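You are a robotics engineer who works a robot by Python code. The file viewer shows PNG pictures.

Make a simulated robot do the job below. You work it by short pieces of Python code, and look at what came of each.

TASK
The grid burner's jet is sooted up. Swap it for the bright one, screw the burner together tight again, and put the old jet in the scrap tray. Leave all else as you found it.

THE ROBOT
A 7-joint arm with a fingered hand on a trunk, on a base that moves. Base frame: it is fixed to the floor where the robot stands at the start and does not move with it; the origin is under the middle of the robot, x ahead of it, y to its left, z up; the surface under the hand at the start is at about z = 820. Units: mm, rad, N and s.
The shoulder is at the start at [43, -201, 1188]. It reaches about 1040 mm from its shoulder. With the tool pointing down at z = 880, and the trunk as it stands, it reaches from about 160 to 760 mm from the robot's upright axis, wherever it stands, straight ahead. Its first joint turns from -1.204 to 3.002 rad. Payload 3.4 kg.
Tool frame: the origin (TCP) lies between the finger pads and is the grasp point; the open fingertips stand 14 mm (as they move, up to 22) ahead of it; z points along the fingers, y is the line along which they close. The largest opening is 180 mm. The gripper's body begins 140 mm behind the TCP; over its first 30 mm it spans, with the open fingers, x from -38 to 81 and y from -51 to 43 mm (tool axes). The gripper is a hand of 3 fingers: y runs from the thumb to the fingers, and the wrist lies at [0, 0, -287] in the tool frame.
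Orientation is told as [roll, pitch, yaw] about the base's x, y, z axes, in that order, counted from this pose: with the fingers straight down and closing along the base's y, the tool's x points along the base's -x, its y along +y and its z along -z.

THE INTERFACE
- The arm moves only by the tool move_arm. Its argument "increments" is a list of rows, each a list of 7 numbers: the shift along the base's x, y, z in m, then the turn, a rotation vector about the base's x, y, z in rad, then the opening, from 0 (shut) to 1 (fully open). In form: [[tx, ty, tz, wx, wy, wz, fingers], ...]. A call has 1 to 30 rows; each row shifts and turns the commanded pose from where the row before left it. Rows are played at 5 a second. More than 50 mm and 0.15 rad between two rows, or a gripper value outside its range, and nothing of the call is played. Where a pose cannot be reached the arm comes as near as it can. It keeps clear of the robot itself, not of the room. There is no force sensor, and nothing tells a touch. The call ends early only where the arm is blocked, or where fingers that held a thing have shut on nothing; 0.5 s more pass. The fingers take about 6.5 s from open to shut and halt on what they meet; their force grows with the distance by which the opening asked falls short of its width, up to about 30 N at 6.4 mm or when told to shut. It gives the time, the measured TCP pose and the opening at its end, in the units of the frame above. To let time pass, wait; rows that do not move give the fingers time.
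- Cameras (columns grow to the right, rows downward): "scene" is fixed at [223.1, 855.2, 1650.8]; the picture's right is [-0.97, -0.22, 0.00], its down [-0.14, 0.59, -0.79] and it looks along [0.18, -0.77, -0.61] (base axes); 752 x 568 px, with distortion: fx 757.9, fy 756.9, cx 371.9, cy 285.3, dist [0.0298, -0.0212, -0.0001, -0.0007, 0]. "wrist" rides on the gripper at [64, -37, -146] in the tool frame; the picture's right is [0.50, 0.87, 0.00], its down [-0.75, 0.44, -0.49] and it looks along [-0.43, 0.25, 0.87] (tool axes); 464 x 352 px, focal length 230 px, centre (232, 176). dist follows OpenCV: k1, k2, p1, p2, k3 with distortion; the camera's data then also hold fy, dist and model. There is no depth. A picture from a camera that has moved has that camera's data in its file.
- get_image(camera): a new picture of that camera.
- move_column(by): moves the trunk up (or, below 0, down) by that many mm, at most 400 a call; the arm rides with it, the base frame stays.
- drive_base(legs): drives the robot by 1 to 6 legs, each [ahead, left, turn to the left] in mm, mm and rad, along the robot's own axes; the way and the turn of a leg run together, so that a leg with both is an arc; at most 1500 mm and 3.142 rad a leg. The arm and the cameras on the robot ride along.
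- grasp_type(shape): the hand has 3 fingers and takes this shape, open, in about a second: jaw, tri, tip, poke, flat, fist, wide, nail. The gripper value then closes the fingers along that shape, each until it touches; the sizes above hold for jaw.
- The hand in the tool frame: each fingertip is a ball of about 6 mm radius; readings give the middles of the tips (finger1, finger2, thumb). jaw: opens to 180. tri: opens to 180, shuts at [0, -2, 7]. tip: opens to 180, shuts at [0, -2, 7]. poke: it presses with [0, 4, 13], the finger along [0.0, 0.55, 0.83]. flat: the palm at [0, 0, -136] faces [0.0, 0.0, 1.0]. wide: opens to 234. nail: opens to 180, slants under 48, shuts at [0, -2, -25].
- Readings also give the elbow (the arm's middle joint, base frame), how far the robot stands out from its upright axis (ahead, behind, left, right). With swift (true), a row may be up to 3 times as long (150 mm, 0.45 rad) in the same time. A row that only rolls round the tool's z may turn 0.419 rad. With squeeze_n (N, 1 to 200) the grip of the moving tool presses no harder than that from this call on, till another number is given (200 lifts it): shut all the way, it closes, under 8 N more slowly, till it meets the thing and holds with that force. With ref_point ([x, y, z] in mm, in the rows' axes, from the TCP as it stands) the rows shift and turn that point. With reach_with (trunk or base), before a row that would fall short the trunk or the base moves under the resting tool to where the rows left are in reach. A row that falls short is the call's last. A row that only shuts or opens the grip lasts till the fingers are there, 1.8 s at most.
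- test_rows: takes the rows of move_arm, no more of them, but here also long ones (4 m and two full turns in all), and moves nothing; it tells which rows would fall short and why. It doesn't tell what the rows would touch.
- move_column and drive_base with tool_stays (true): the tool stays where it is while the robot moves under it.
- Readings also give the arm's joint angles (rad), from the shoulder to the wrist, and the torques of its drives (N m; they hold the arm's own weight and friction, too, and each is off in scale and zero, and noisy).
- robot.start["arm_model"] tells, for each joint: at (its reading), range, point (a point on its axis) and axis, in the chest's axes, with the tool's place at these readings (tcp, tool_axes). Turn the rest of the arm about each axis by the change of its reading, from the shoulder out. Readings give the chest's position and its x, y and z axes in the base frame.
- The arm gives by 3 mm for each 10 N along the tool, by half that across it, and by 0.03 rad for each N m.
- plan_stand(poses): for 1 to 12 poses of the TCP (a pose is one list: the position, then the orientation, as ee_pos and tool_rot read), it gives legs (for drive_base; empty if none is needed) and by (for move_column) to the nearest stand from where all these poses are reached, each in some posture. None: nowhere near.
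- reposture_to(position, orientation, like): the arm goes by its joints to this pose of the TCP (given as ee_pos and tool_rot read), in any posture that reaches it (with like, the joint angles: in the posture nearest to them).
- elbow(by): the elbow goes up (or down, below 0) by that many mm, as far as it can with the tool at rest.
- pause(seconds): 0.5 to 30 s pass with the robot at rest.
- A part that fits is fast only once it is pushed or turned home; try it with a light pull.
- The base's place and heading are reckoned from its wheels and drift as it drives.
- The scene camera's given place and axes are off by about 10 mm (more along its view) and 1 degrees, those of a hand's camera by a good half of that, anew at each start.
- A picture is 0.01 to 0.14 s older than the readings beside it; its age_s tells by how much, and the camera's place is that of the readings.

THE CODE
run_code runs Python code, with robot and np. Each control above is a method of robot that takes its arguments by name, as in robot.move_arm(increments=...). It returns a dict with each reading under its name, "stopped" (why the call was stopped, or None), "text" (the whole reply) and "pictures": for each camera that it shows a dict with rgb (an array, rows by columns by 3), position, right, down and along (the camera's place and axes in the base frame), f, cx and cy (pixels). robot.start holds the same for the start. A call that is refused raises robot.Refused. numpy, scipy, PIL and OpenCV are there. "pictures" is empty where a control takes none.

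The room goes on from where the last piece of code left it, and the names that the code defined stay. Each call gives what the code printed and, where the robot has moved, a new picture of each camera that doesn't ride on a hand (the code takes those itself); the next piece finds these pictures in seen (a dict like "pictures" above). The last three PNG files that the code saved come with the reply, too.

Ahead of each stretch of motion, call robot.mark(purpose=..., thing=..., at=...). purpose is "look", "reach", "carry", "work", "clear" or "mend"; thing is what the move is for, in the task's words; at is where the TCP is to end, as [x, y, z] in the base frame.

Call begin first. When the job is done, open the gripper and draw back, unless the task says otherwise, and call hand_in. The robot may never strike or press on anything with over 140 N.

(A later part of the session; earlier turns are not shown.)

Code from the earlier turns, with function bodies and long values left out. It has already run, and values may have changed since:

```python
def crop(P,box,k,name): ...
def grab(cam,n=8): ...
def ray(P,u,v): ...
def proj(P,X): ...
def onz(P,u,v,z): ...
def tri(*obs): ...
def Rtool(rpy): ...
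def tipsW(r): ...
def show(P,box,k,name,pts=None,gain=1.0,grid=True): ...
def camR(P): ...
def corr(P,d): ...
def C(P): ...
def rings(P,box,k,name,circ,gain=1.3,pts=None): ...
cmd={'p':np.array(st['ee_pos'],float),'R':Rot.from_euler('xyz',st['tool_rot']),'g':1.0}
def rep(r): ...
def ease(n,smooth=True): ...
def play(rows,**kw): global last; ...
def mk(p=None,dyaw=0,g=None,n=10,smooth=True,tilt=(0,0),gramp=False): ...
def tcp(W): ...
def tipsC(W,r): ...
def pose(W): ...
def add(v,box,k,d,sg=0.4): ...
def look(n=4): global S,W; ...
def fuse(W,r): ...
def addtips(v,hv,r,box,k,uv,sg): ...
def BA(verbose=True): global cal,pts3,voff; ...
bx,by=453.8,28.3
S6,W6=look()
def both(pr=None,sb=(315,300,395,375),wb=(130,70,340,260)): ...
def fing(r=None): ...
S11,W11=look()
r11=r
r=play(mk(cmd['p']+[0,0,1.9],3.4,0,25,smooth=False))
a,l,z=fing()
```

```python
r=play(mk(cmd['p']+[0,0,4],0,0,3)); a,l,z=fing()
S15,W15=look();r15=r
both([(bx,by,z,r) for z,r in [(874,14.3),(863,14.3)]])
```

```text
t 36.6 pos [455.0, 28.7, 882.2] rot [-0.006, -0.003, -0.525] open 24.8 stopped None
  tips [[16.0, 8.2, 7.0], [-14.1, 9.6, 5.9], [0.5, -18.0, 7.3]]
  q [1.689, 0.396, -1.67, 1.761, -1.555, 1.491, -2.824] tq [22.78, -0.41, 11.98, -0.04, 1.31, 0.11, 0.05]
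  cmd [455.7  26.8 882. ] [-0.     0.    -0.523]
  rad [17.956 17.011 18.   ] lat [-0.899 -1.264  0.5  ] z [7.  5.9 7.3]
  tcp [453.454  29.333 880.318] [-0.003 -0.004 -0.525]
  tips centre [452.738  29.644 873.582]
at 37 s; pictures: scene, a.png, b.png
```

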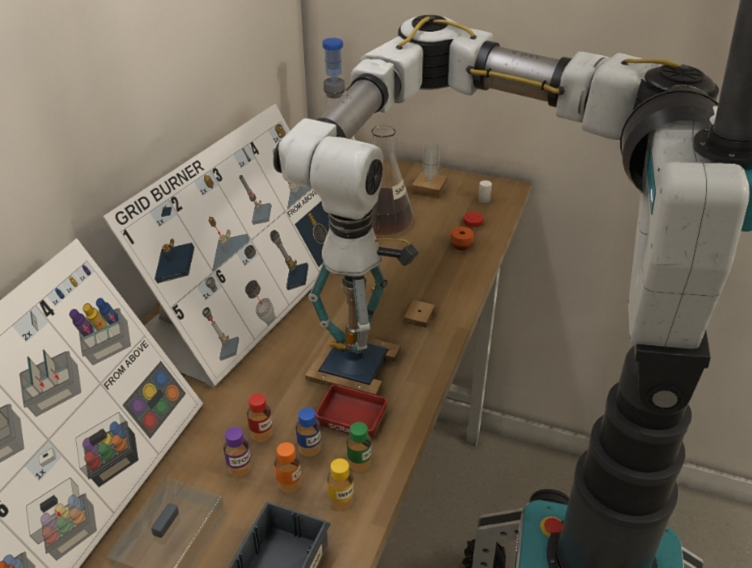

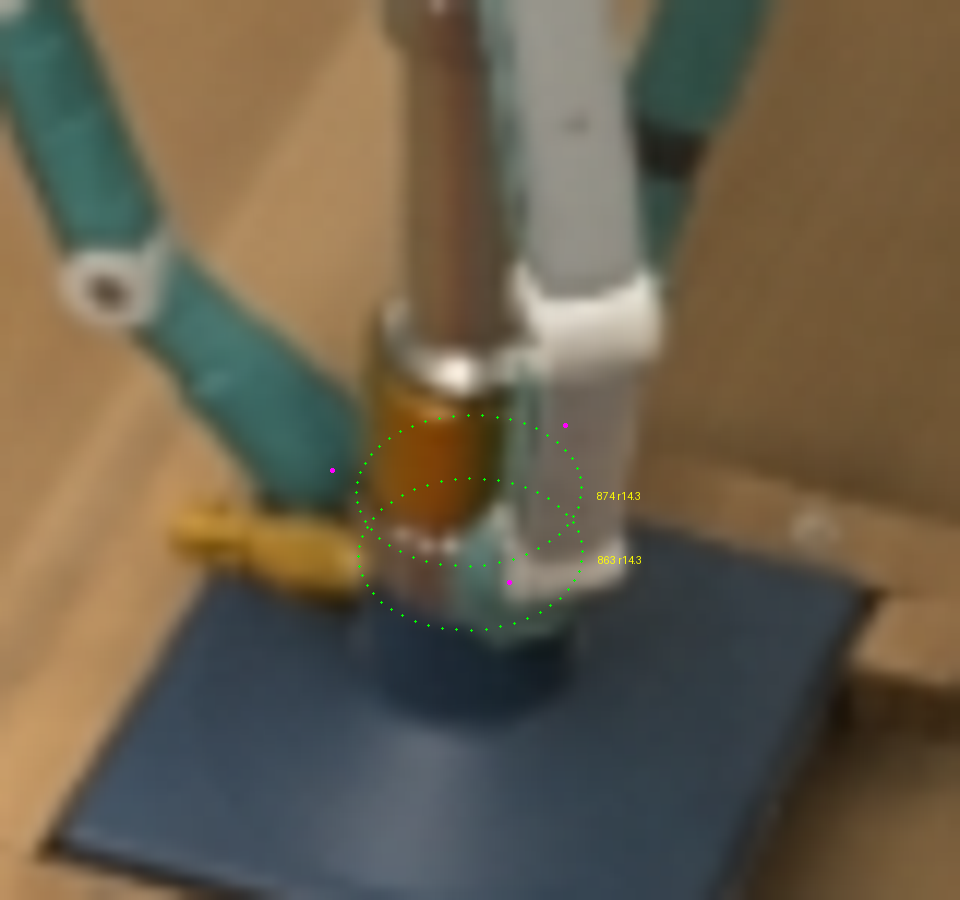

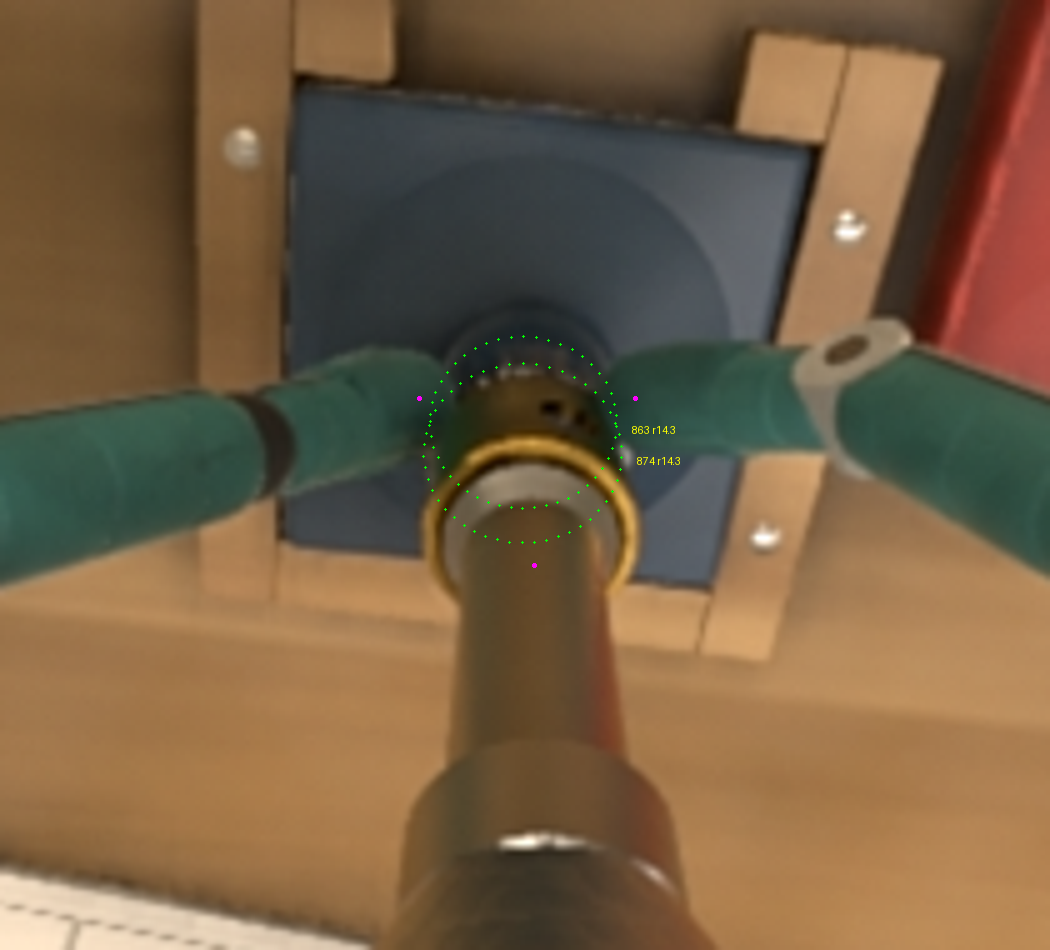

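```python
robot.mark(purpose='work',thing='burner barrel (unscrew, second stroke)',at=[bx,by,879])
r=play(mk([455.7,26.8,877],0,0,3)+[[0,0,0,0,0,0,38/180]])
r=play(mk(None,-5.66,38,19)); fing()
S16,W16=look();r16=r
both([(bx,by,z,r) for z,r in [(874,14.3),(863,14.3)]])
rings(S6,(315,300,395,375),12,'c.png',[(bx,by,z,r) for z,r in [(874,14.3),(863,14.3)]],1.5)
```

```text
t 38.4 pos [455.0, 28.4, 880.0] rot [-0.005, -0.003, -0.525] open 37.5 stopped None
  tips [[21.9, 11.1, 7.6], [-22.3, 12.5, 6.9], [0.0, -24.7, 7.6]]
  q [1.684, 0.396, -1.672, 1.759, -1.559, 1.487, -2.827] tq [19.77, 0.18, 9.41, 0.12, 0.65, 0.14, 0.12]
  cmd [455.7  26.8 877. ] [-0.     0.    -0.523]
t 42.8 pos [454.6, 29.2, 878.9] rot [-0.001, -0.004, 0.098] open 37.6 stopped None
  tips [[21.9, 11.1, 7.6], [-22.3, 12.5, 6.9], [0.0, -24.7, 7.6]]
  q [1.735, 0.394, -1.731, 1.763, -1.522, 1.431, 2.834] tq [19.5, 0.57, 9.31, -0.07, 0.88, 0.15, 0.06]
  cmd [455.7  26.8 877. ] [-0.   0.   0.1]
  rad [24.515 25.562 24.7  ] lat [-1.337  0.325  0.   ] z [7.6 6.9 7.6]
  tcp [453.515  30.518 878.982] [ 0.002 -0.003  0.099]
  tips centre [453.708  30.181 871.615]
at 43 s; pictures: scene, a.png, b.png, c.png
```

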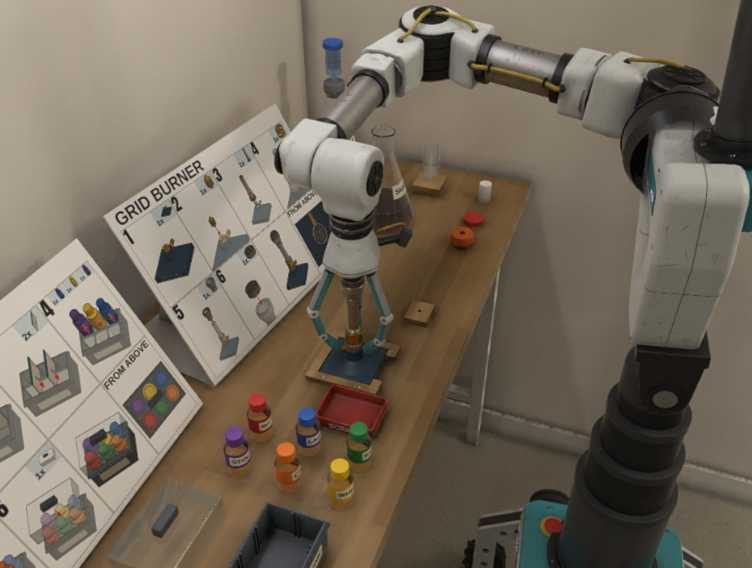

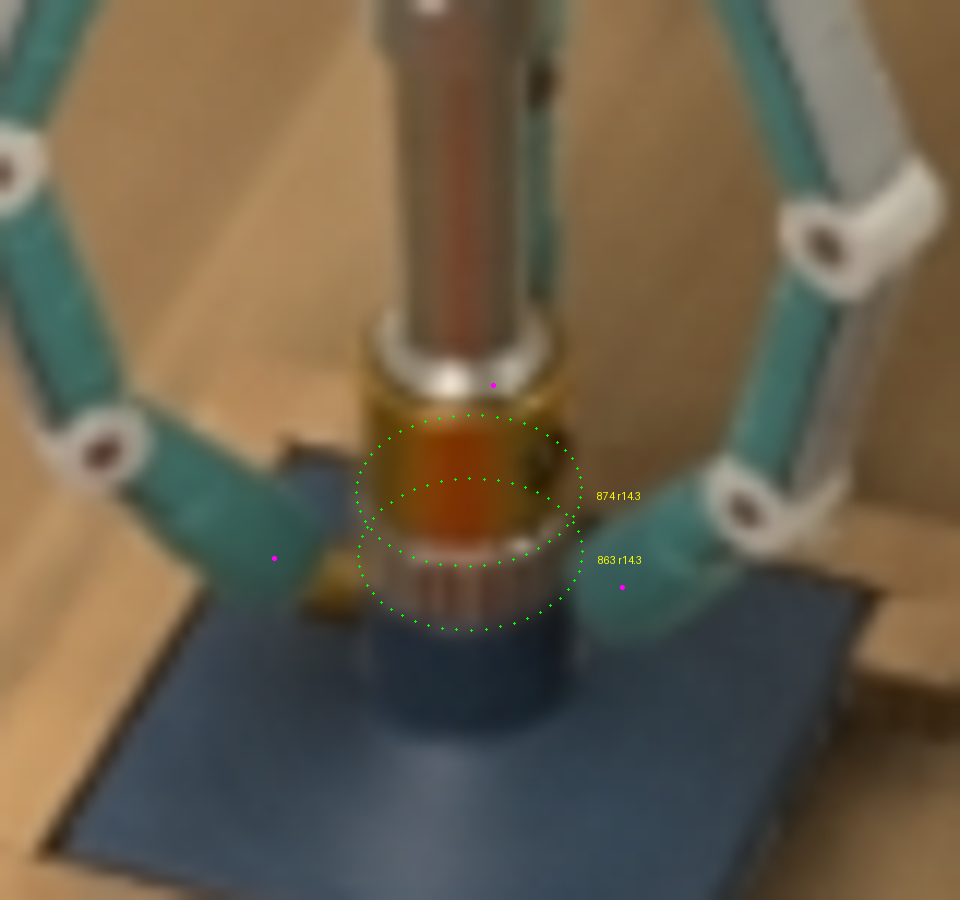

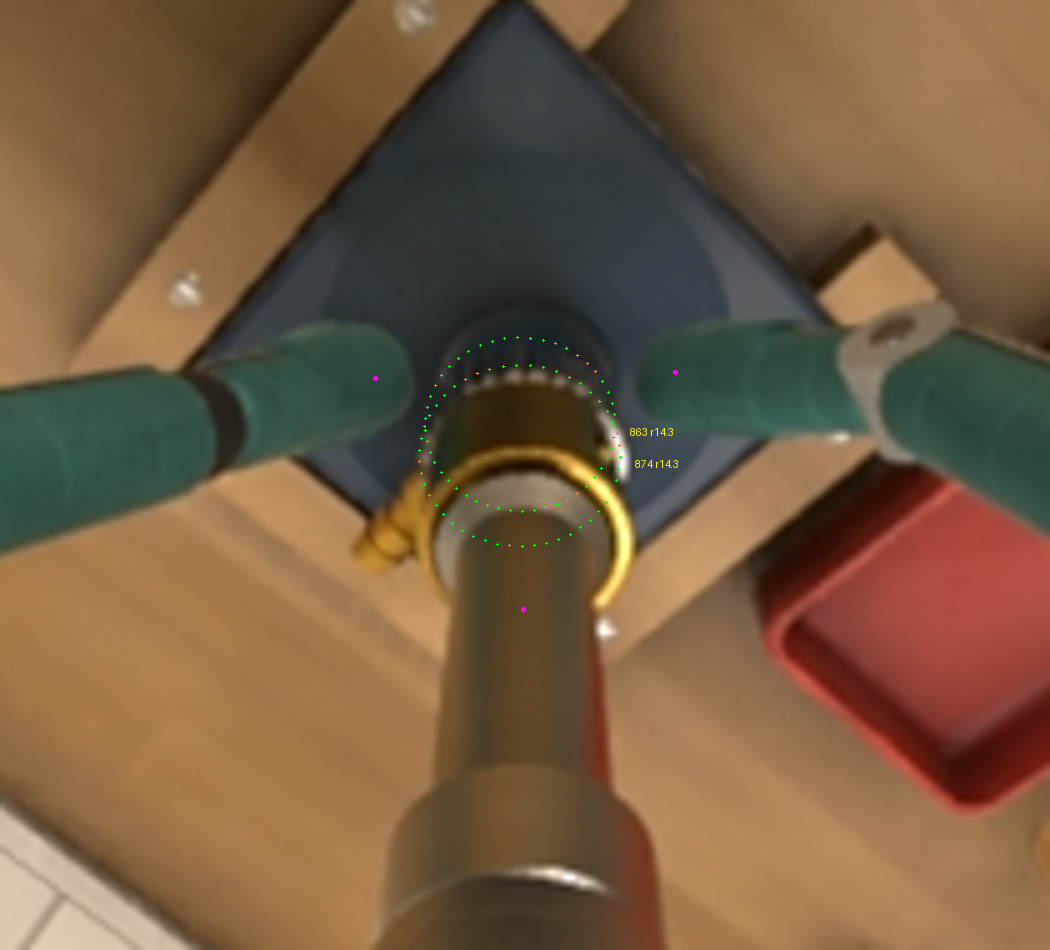

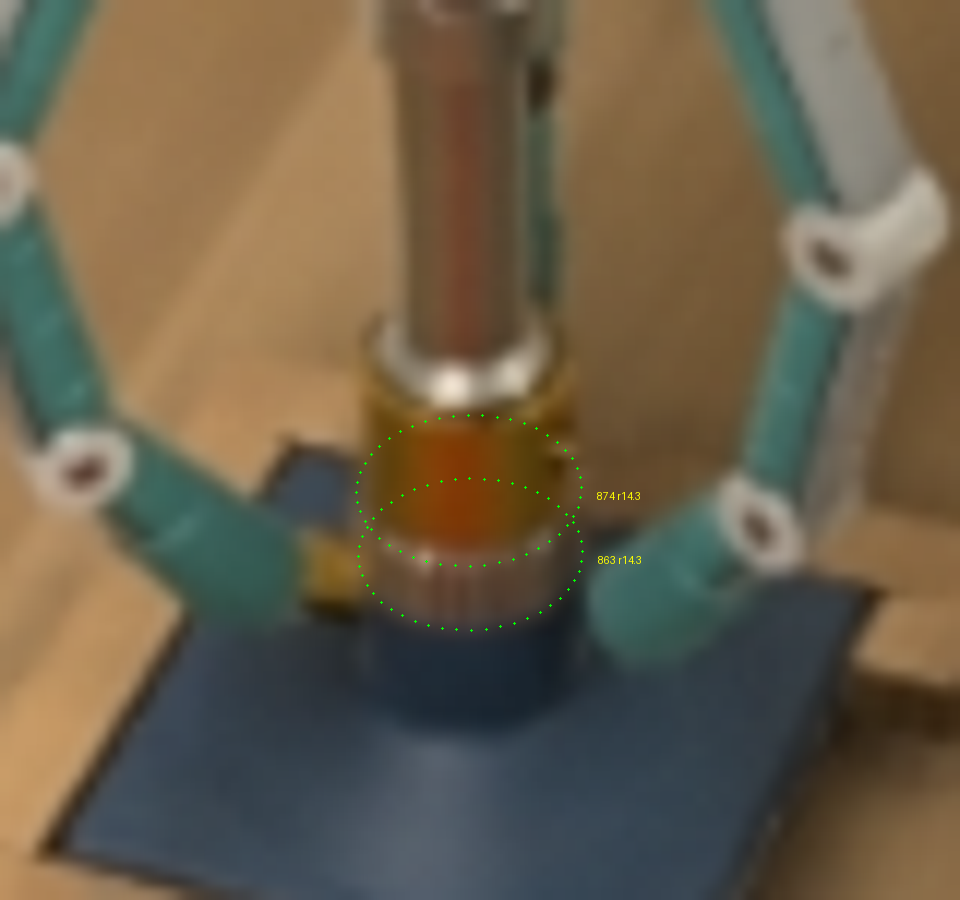

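```python
r=play([[0,0,0,0,0,0,0]]*2,squeeze_n=10); a,l,z=fing()
r=play(mk(cmd['p']+[0,0,1.5],2.26,0,16,smooth=False)); a,l,z=fing()
S17,W17=look();r17=r
if np.abs(l).max()<4:
    r=play(mk(cmd['p']+[0,0,1.5],2.1,0,15,smooth=False)); a,l,z=fing()
S18,W18=look();r18=r
ringp=[(bx,by,z,r) for z,r in [(874,14.3),(863,14.3)]]
both(ringp)
rings(S17,(315,300,395,375),12,'c.png',ringp,1.5)
```

```text
t 44.1 pos [454.7, 28.9, 878.6] rot [-0.001, -0.004, 0.098] open 24.6 stopped None
  tips [[15.8, 10.1, 7.2], [-15.6, 9.5, 7.3], [-0.3, -18.2, 6.8]]
  q [1.735, 0.394, -1.731, 1.763, -1.522, 1.431, 2.833] tq [19.47, -0.01, 9.54, 0.08, 0.89, 0.0, 0.11]
  cmd [455.7  26.8 877. ] [-0.   0.   0.1]
  rad [18.733 18.26  18.2  ] lat [ 0.847 -0.427 -0.3  ] z [7.2 7.3 6.8]
t 48.4 pos [454.3, 28.3, 878.1] rot [-0.004, -0.005, 2.359] open 25.3 stopped None
  tips [[15.8, 10.1, 7.2], [-16.3, 9.6, 7.3], [-0.3, -18.2, 6.8]]
  q [1.71, 0.403, -1.7, 1.763, -1.534, 1.452, 0.567] tq [21.76, 2.01, 10.31, 0.16, 0.69, 0.15, -0.03]
  cmd [455.7  26.8 878.5] [-0.    0.    2.36]
  rad [18.733 18.916 18.2  ] lat [ 0.847 -0.164 -0.3  ] z [7.2 7.3 6.8]
  tcp [453.766  28.663 880.274] [-0.004 -0.005  2.358]
  tips centre [453.22   28.545 873.173]
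t 52.0 pos [455.2, 28.4, 880.8] rot [-0.006, -0.003, -1.826] open 25.2 stopped None
  tips [[16.2, 9.6, 6.8], [-14.7, 9.4, 6.3], [-0.3, -18.2, 6.8]]
  q [1.684, 0.398, -1.667, 1.754, -1.55, 1.491, -1.532] tq [22.82, -0.08, 11.86, -0.19, 1.27, -0.08, -0.03]
  cmd [455.7  26.8 880. ] [-0.     0.    -1.823]
  rad [18.829 17.43  18.2  ] lat [ 0.214 -0.79  -0.3  ] z [6.8 6.3 6.8]
  tcp [454.061  29.015 881.399] [-0.007 -0.005 -1.826]
  tips centre [454.366  29.312 874.762]
at 52 s; pictures: scene, a.png, b.png, c.png
```

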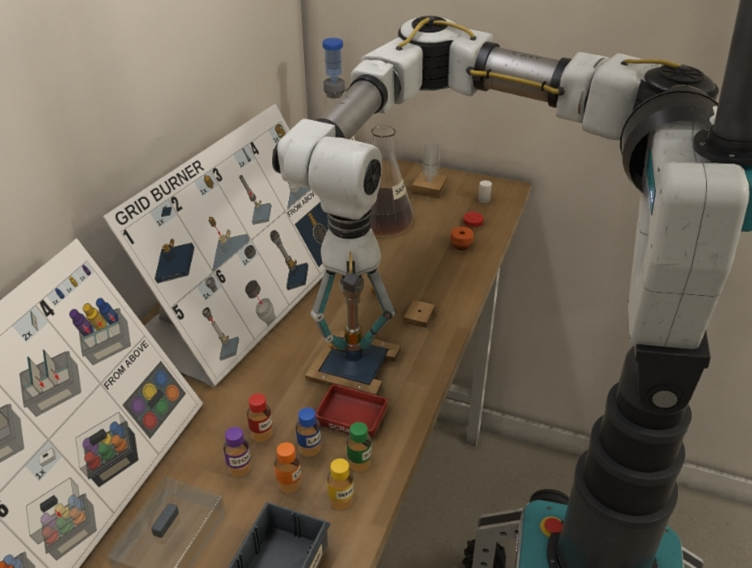

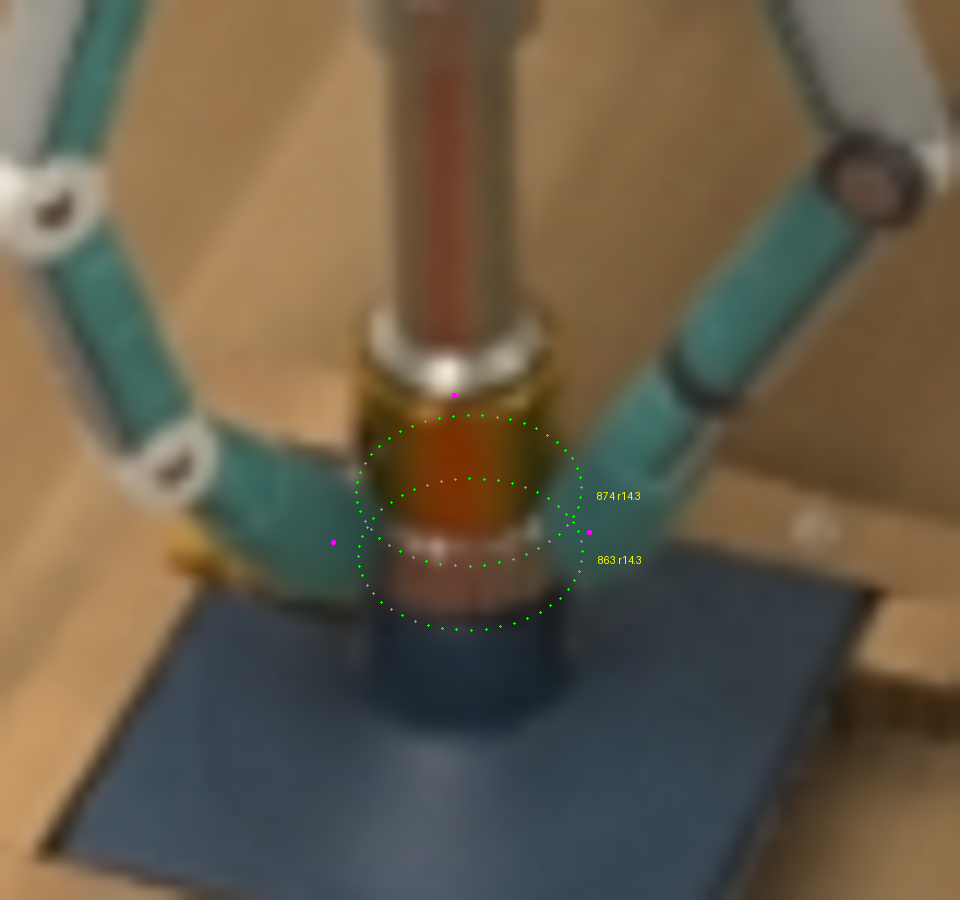

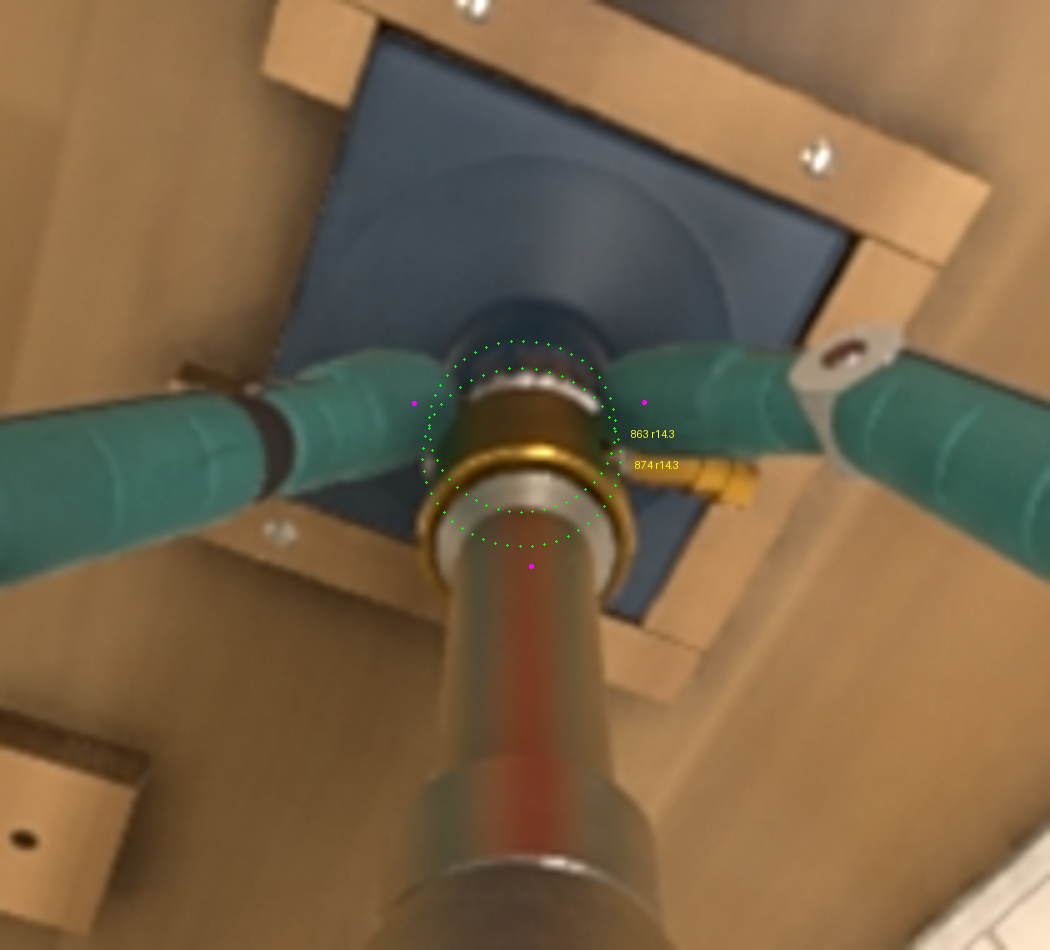

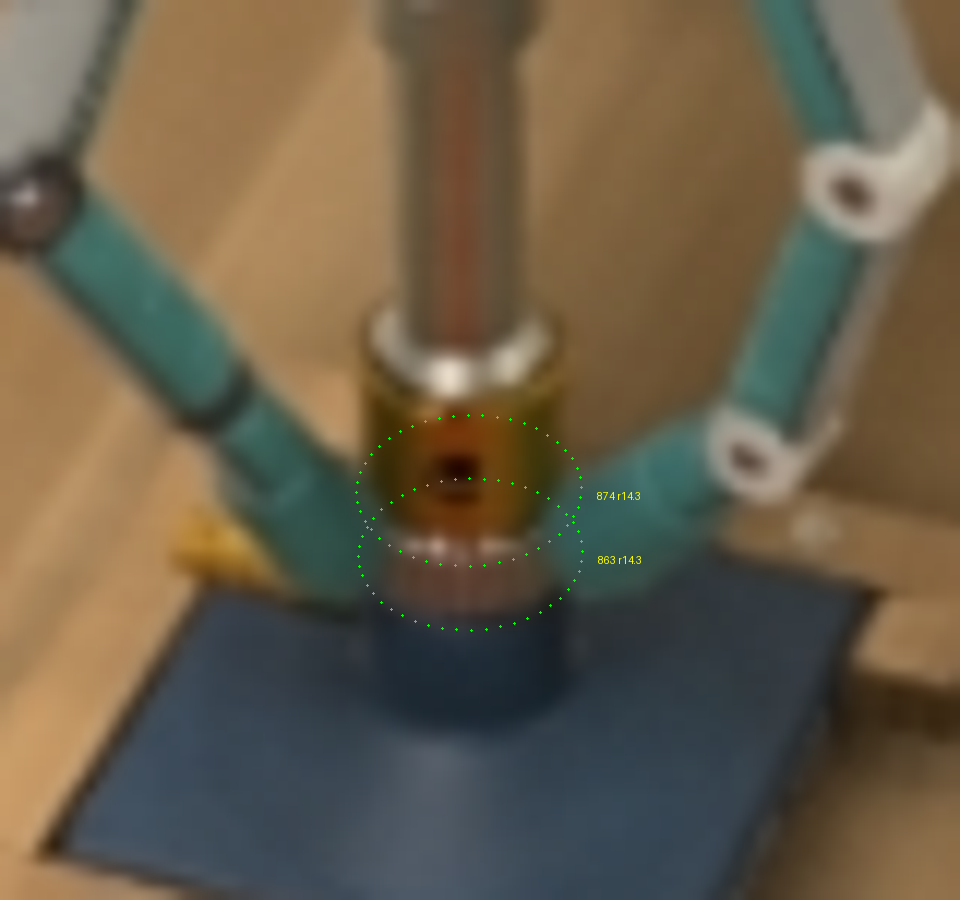

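```python
r=play(mk(cmd['p']+[0,0,1.2],1.38,0,10,smooth=False)); a,l,z=fing()
S19,W19=look();r19=r
both(ringp)
```

```text
t 54.6 pos [456.1, 27.5, 881.4] rot [-0.001, 0.006, -0.447] open 25.1 stopped None
  tips [[16.2, 9.6, 6.8], [-14.7, 9.4, 6.3], [-0.3, -18.2, 6.8]]
  q [1.677, 0.403, -1.653, 1.759, -1.557, 1.499, -2.911] tq [21.81, 0.87, 11.92, 0.74, 1.11, 0.1, 0.06]
  cmd [455.7  26.8 881.2] [-0.     0.    -0.443]
  rad [18.829 17.43  18.2  ] lat [ 0.214 -0.79  -0.3  ] z [6.8 6.3 6.8]
  tcp [455.253  27.388 881.522] [-0.002  0.003 -0.446]
  tips centre [454.983  27.796 874.889]
at 55 s; pictures: scene, a.png, b.png
```

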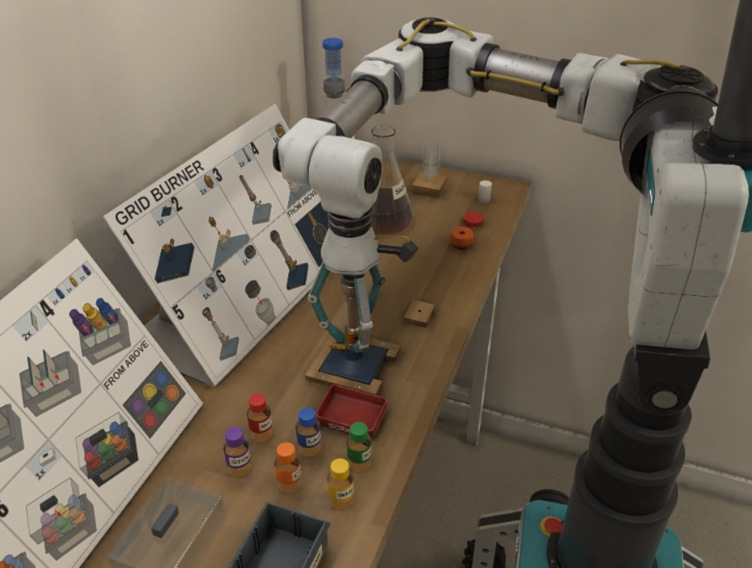

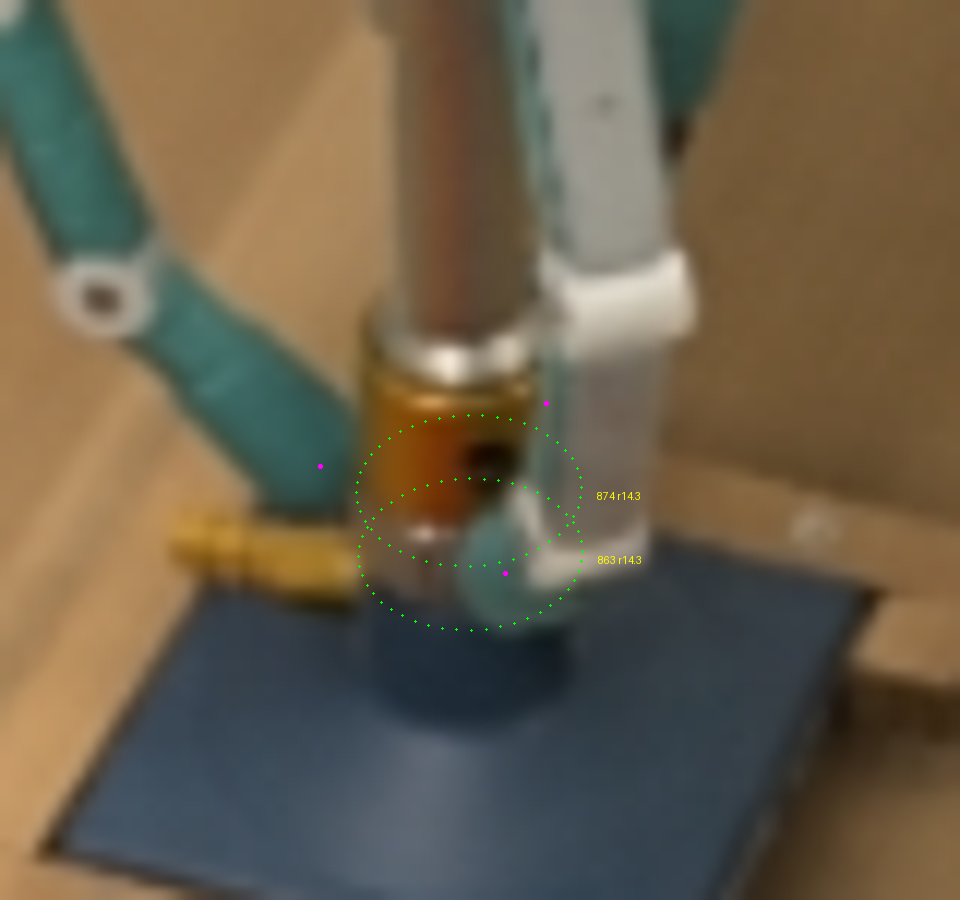

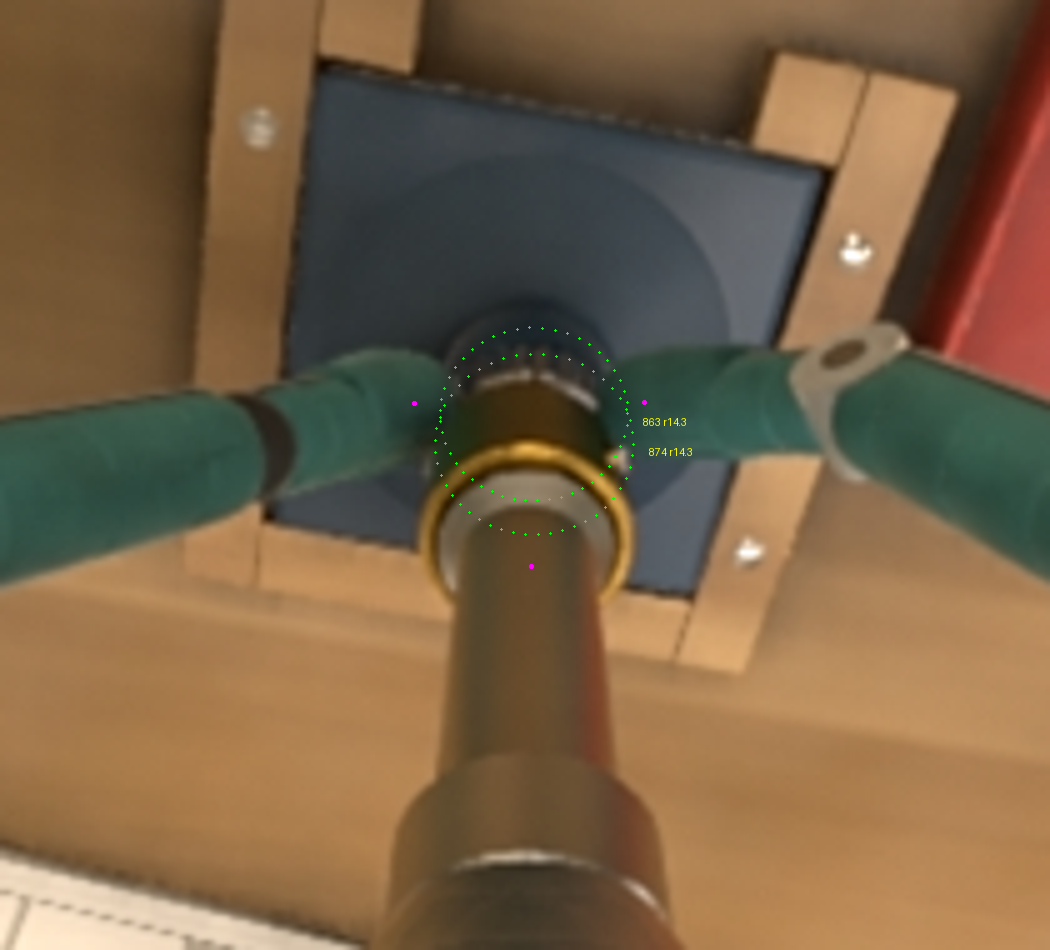

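```python
robot.mark(purpose='work',thing='burner barrel (unscrew, third stroke)',at=[bx,by,883])
r=play(mk([455.7,26.8,878],0,0,2)+[[0,0,0,0,0,0,38/180]])
r=play(mk(None,-5.74,38,19)); fing()
S20,W20=look();r20=r
r=play([[0,0,0,0,0,0,0]]*2,squeeze_n=10); a,l,z=fing()
r=play(mk(cmd['p']+[0,0,3],2.26,0,16,smooth=False)); a,l,z=fing()
S21,W21=look();r21=r
both(ringp)
rings(S20,(315,300,395,375),12,'c.png',ringp,1.5)
```

```text
t 56.7 pos [454.2, 27.0, 878.4] rot [-0.001, 0.004, -0.447] open 37.2 stopped None
  tips [[22.5, 13.5, 7.9], [-22.2, 11.5, 7.0], [-0.3, -24.5, 6.8]]
  q [1.674, 0.403, -1.655, 1.759, -1.559, 1.497, -2.911] tq [18.78, 0.75, 9.64, 1.0, 0.73, 0.01, 0.11]
  cmd [455.7  26.8 878. ] [-0.     0.    -0.443]
t 61.1 pos [455.8, 28.1, 881.0] rot [0.0, -0.004, 0.097] open 37.8 stopped None
  tips [[22.5, 13.5, 7.9], [-22.2, 11.5, 7.0], [-0.3, -24.5, 6.8]]
  q [1.728, 0.396, -1.717, 1.765, -1.527, 1.443, 2.833] tq [19.59, 1.04, 9.08, -0.23, 0.72, 0.2, 0.06]
  cmd [455.7  26.8 878. ] [-0.   0.   0.1]
  rad [26.235 24.975 24.5  ] lat [ 0.441  1.141 -0.3  ] z [7.9 7.  6.8]
  tcp [453.547  27.757 879.912] [-0.002 -0.004  0.098]
  tips centre [453.564  27.912 872.679]
t 62.4 pos [455.7, 27.8, 880.6] rot [-0.002, -0.003, 0.101] open 25.7 stopped None
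  tips [[15.5, 9.4, 7.1], [-15.8, 9.5, 7.0], [0.7, -18.5, 7.0]]
  q [1.728, 0.396, -1.719, 1.765, -1.527, 1.443, 2.831] tq [19.86, 0.41, 9.53, 0.21, 0.8, -0.19, -0.01]
  cmd [455.7  26.8 878. ] [-0.   0.   0.1]
  rad [18.123 18.433 18.5  ] lat [ 0.39  -0.327  0.7  ] z [7.1 7.  7. ]
t 66.2 pos [455.1, 28.1, 881.5] rot [-0.002, -0.008, 2.358] open 24.0 stopped None
  tips [[14.0, 9.1, 6.1], [-16.2, 10.0, 7.1], [0.7, -18.5, 7.0]]
  q [1.71, 0.405, -1.691, 1.765, -1.532, 1.461, 0.567] tq [21.53, 0.11, 11.17, 1.33, 1.19, 0.03, 0.02]
  cmd [455.7  26.8 881. ] [-0.    0.    2.36]
  rad [16.674 19.029 18.5  ] lat [ 0.881 -0.56   0.7  ] z [6.1 7.1 7. ]
  tcp [454.608  28.931 882.059] [-0.003 -0.007  2.358]
  tips centre [454.092  29.19  875.329]
at 66 s; pictures: scene, a.png, b.png, c.png
```

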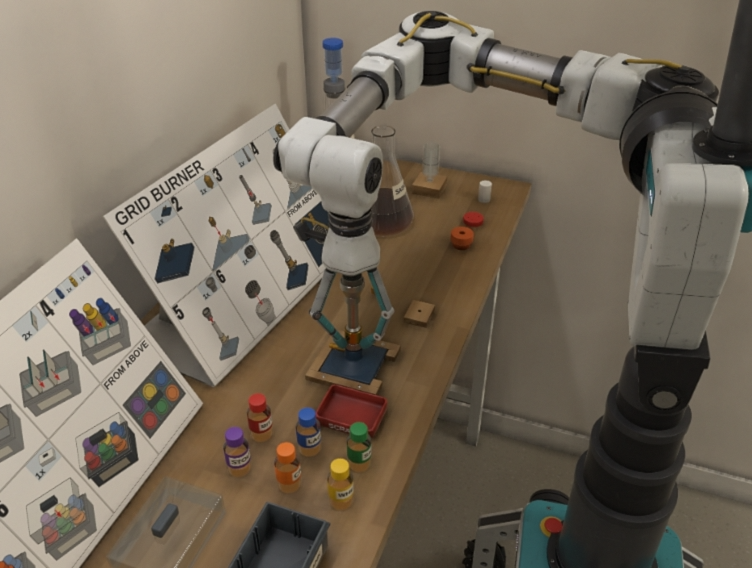

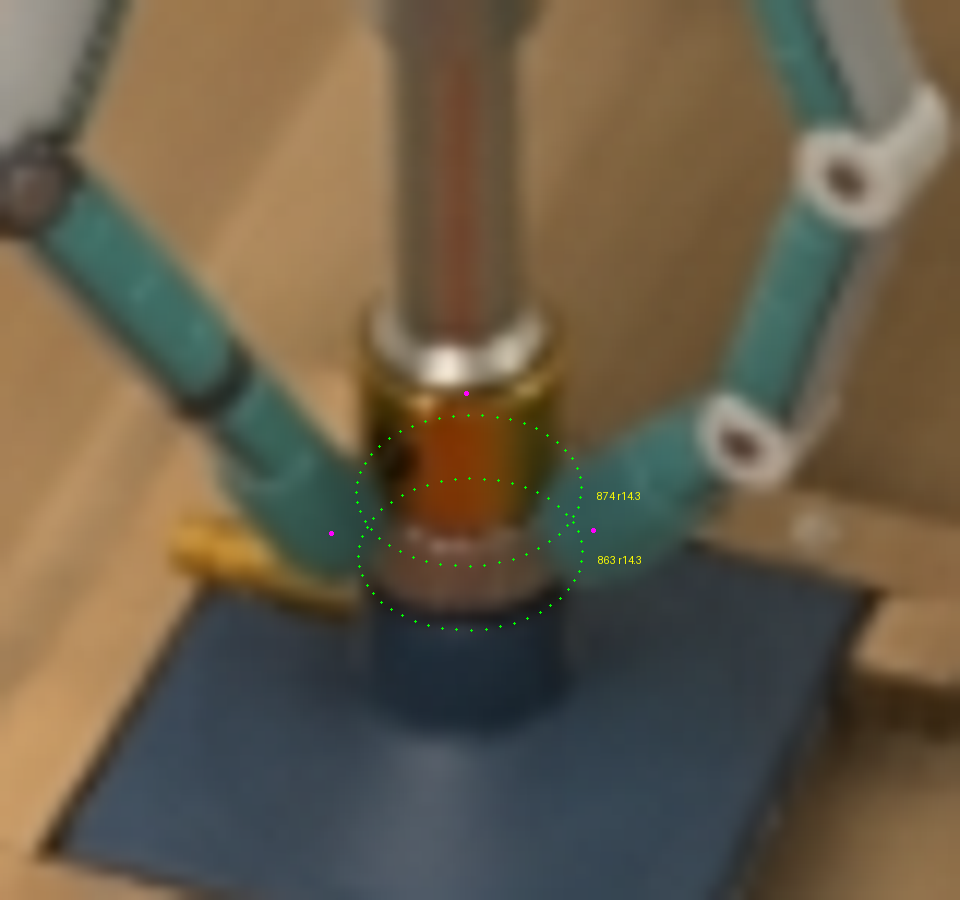

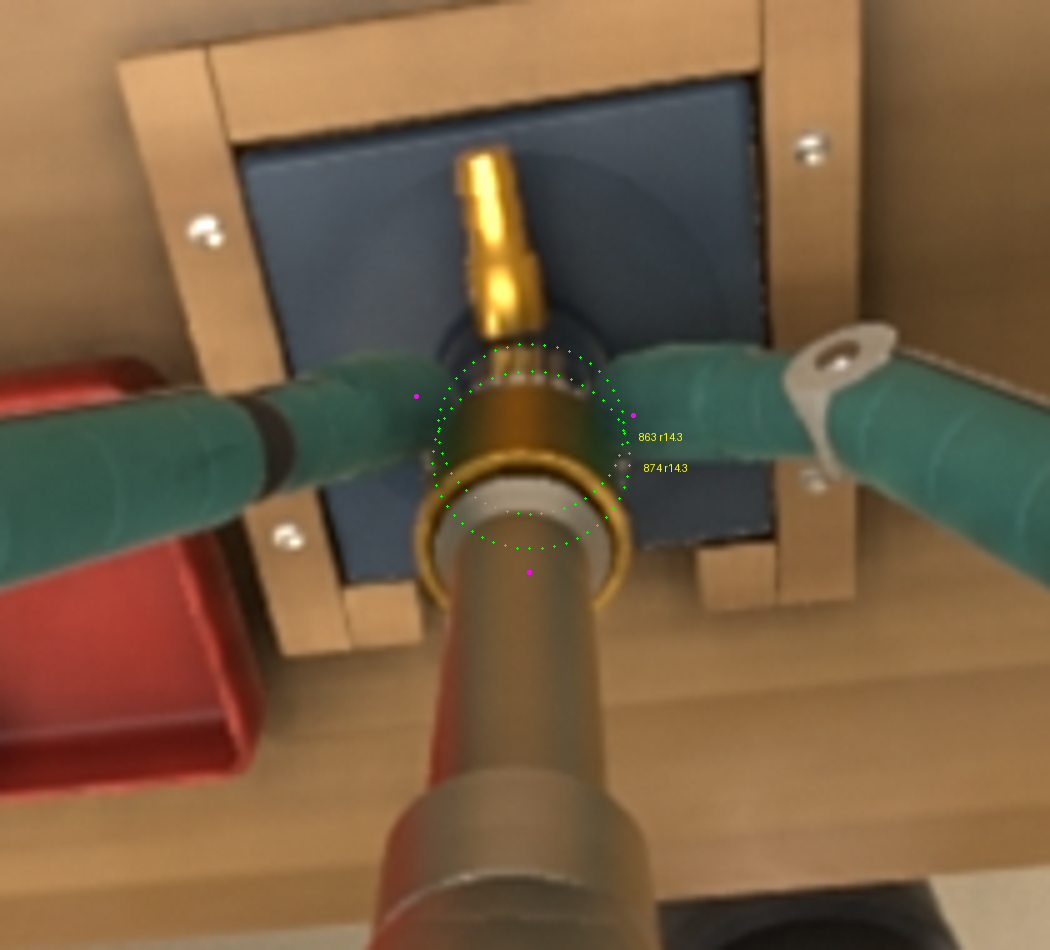

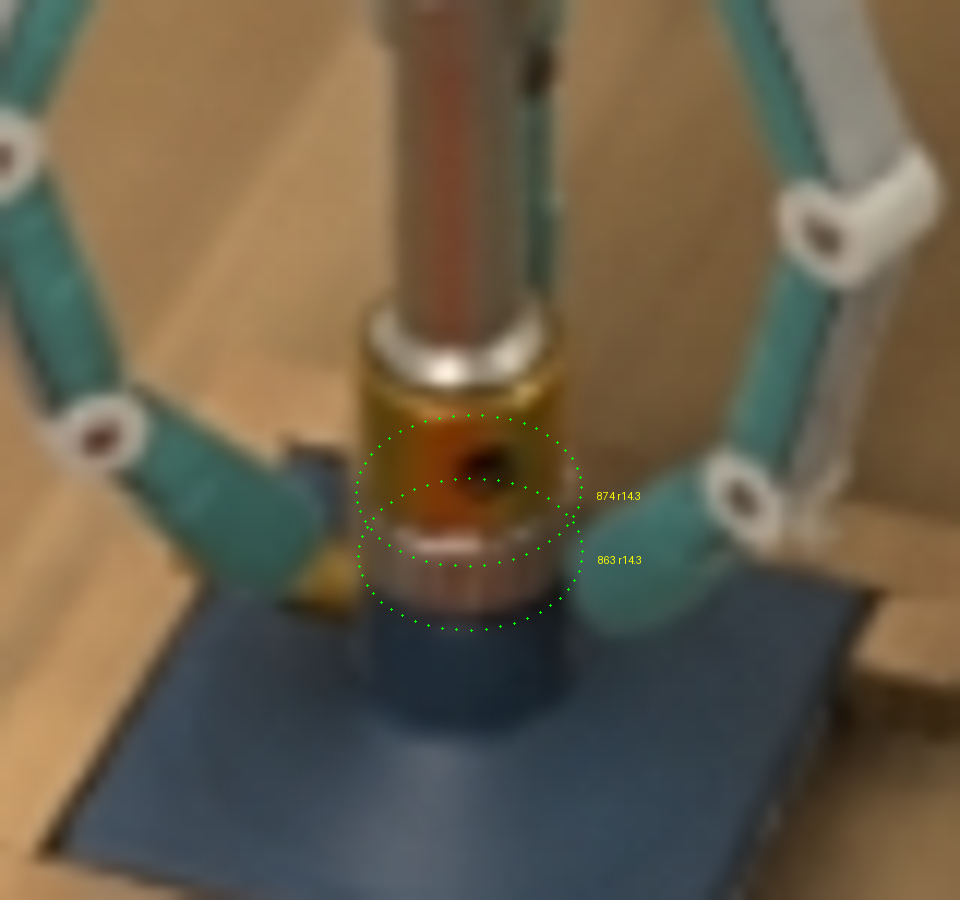

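```python
r=play(mk(cmd['p']+[0,0,3],2.1,0,15,smooth=False)); a,l,z=fing()
S22,W22=look();r22=r
both(ringp)
```

```text
t 69.7 pos [454.6, 26.8, 884.0] rot [-0.004, 0.0, -1.828] open 23.8 stopped None
  tips [[14.0, 9.1, 6.1], [-15.6, 9.3, 6.7], [0.7, -18.5, 7.0]]
  q [1.682, 0.403, -1.655, 1.761, -1.552, 1.497, -1.531] tq [21.7, 0.14, 11.44, 0.52, 1.2, -0.02, 0.03]
  cmd [455.7  26.8 884. ] [-0.     0.    -1.823]
  rad [16.674 18.16  18.5  ] lat [ 0.881 -0.254  0.7  ] z [6.1 6.7 7. ]
  tcp [453.713  27.923 884.193] [-0.004 -0.002 -1.828]
  tips centre [453.573  27.633 877.594]
at 70 s; pictures: scene, a.png, b.png
```

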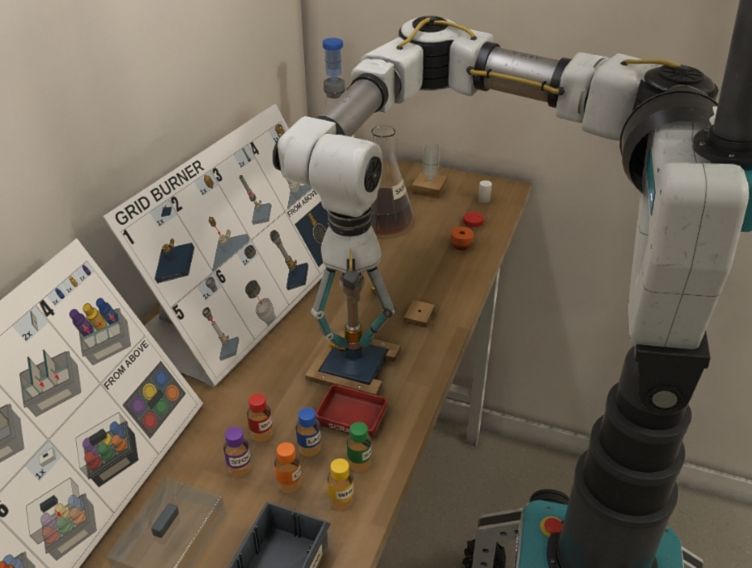

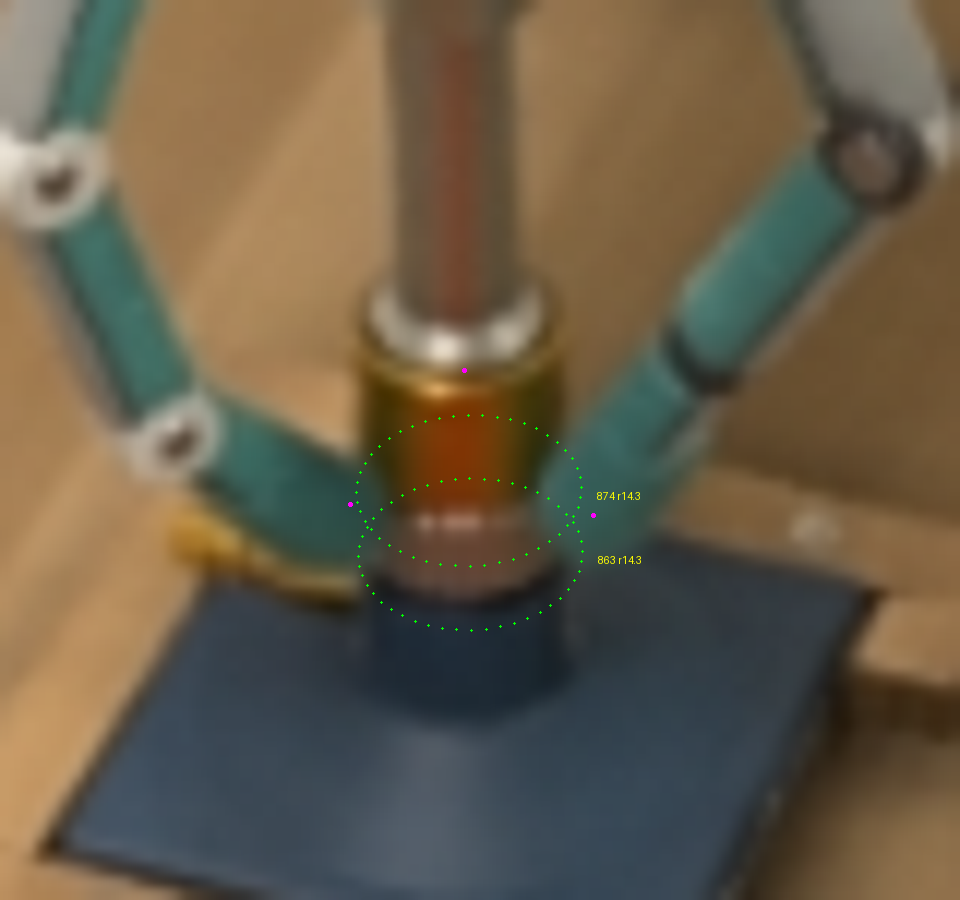

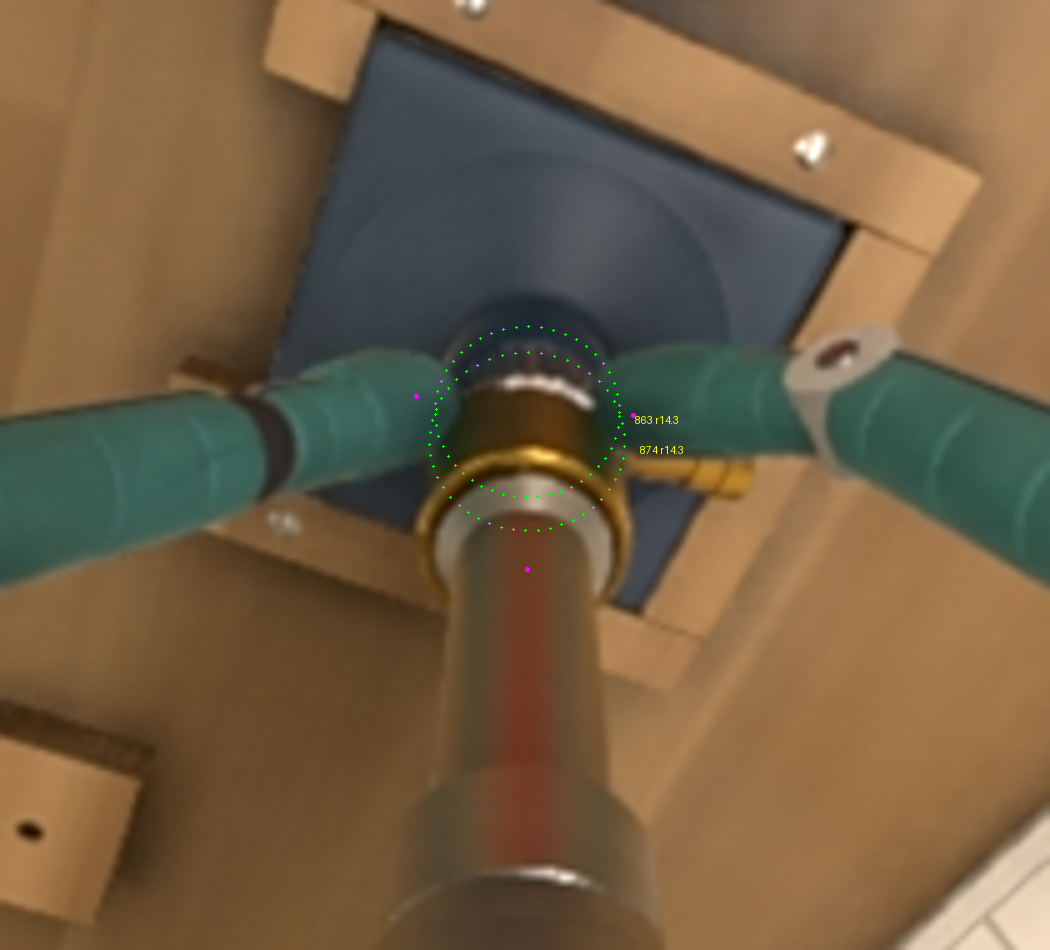

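```python
r=play(mk(cmd['p']+[0,0,-0.3],1.38,0,10,smooth=False)); a,l,z=fing()
S23,W23=look();r23=r
both(ringp)
```

```text
t 72.2 pos [455.0, 27.0, 883.8] rot [0.0, 0.003, -0.451] open 23.8 stopped None
  tips [[14.0, 9.1, 6.1], [-15.6, 9.3, 6.7], [0.7, -18.5, 7.0]]
  q [1.674, 0.403, -1.642, 1.759, -1.559, 1.508, -2.908] tq [21.46, 0.24, 11.88, 0.25, 1.22, 0.26, -0.03]
  cmd [455.7  26.8 883.7] [-0.     0.    -0.443]
  rad [16.674 18.16  18.5  ] lat [ 0.881 -0.254  0.7  ] z [6.1 6.7 7. ]
  tcp [455.621  28.842 884.1  ] [-0.001  0.003 -0.45 ]
  tips centre [455.858  28.685 877.5  ]
at 72 s; pictures: scene, a.png, b.png
```

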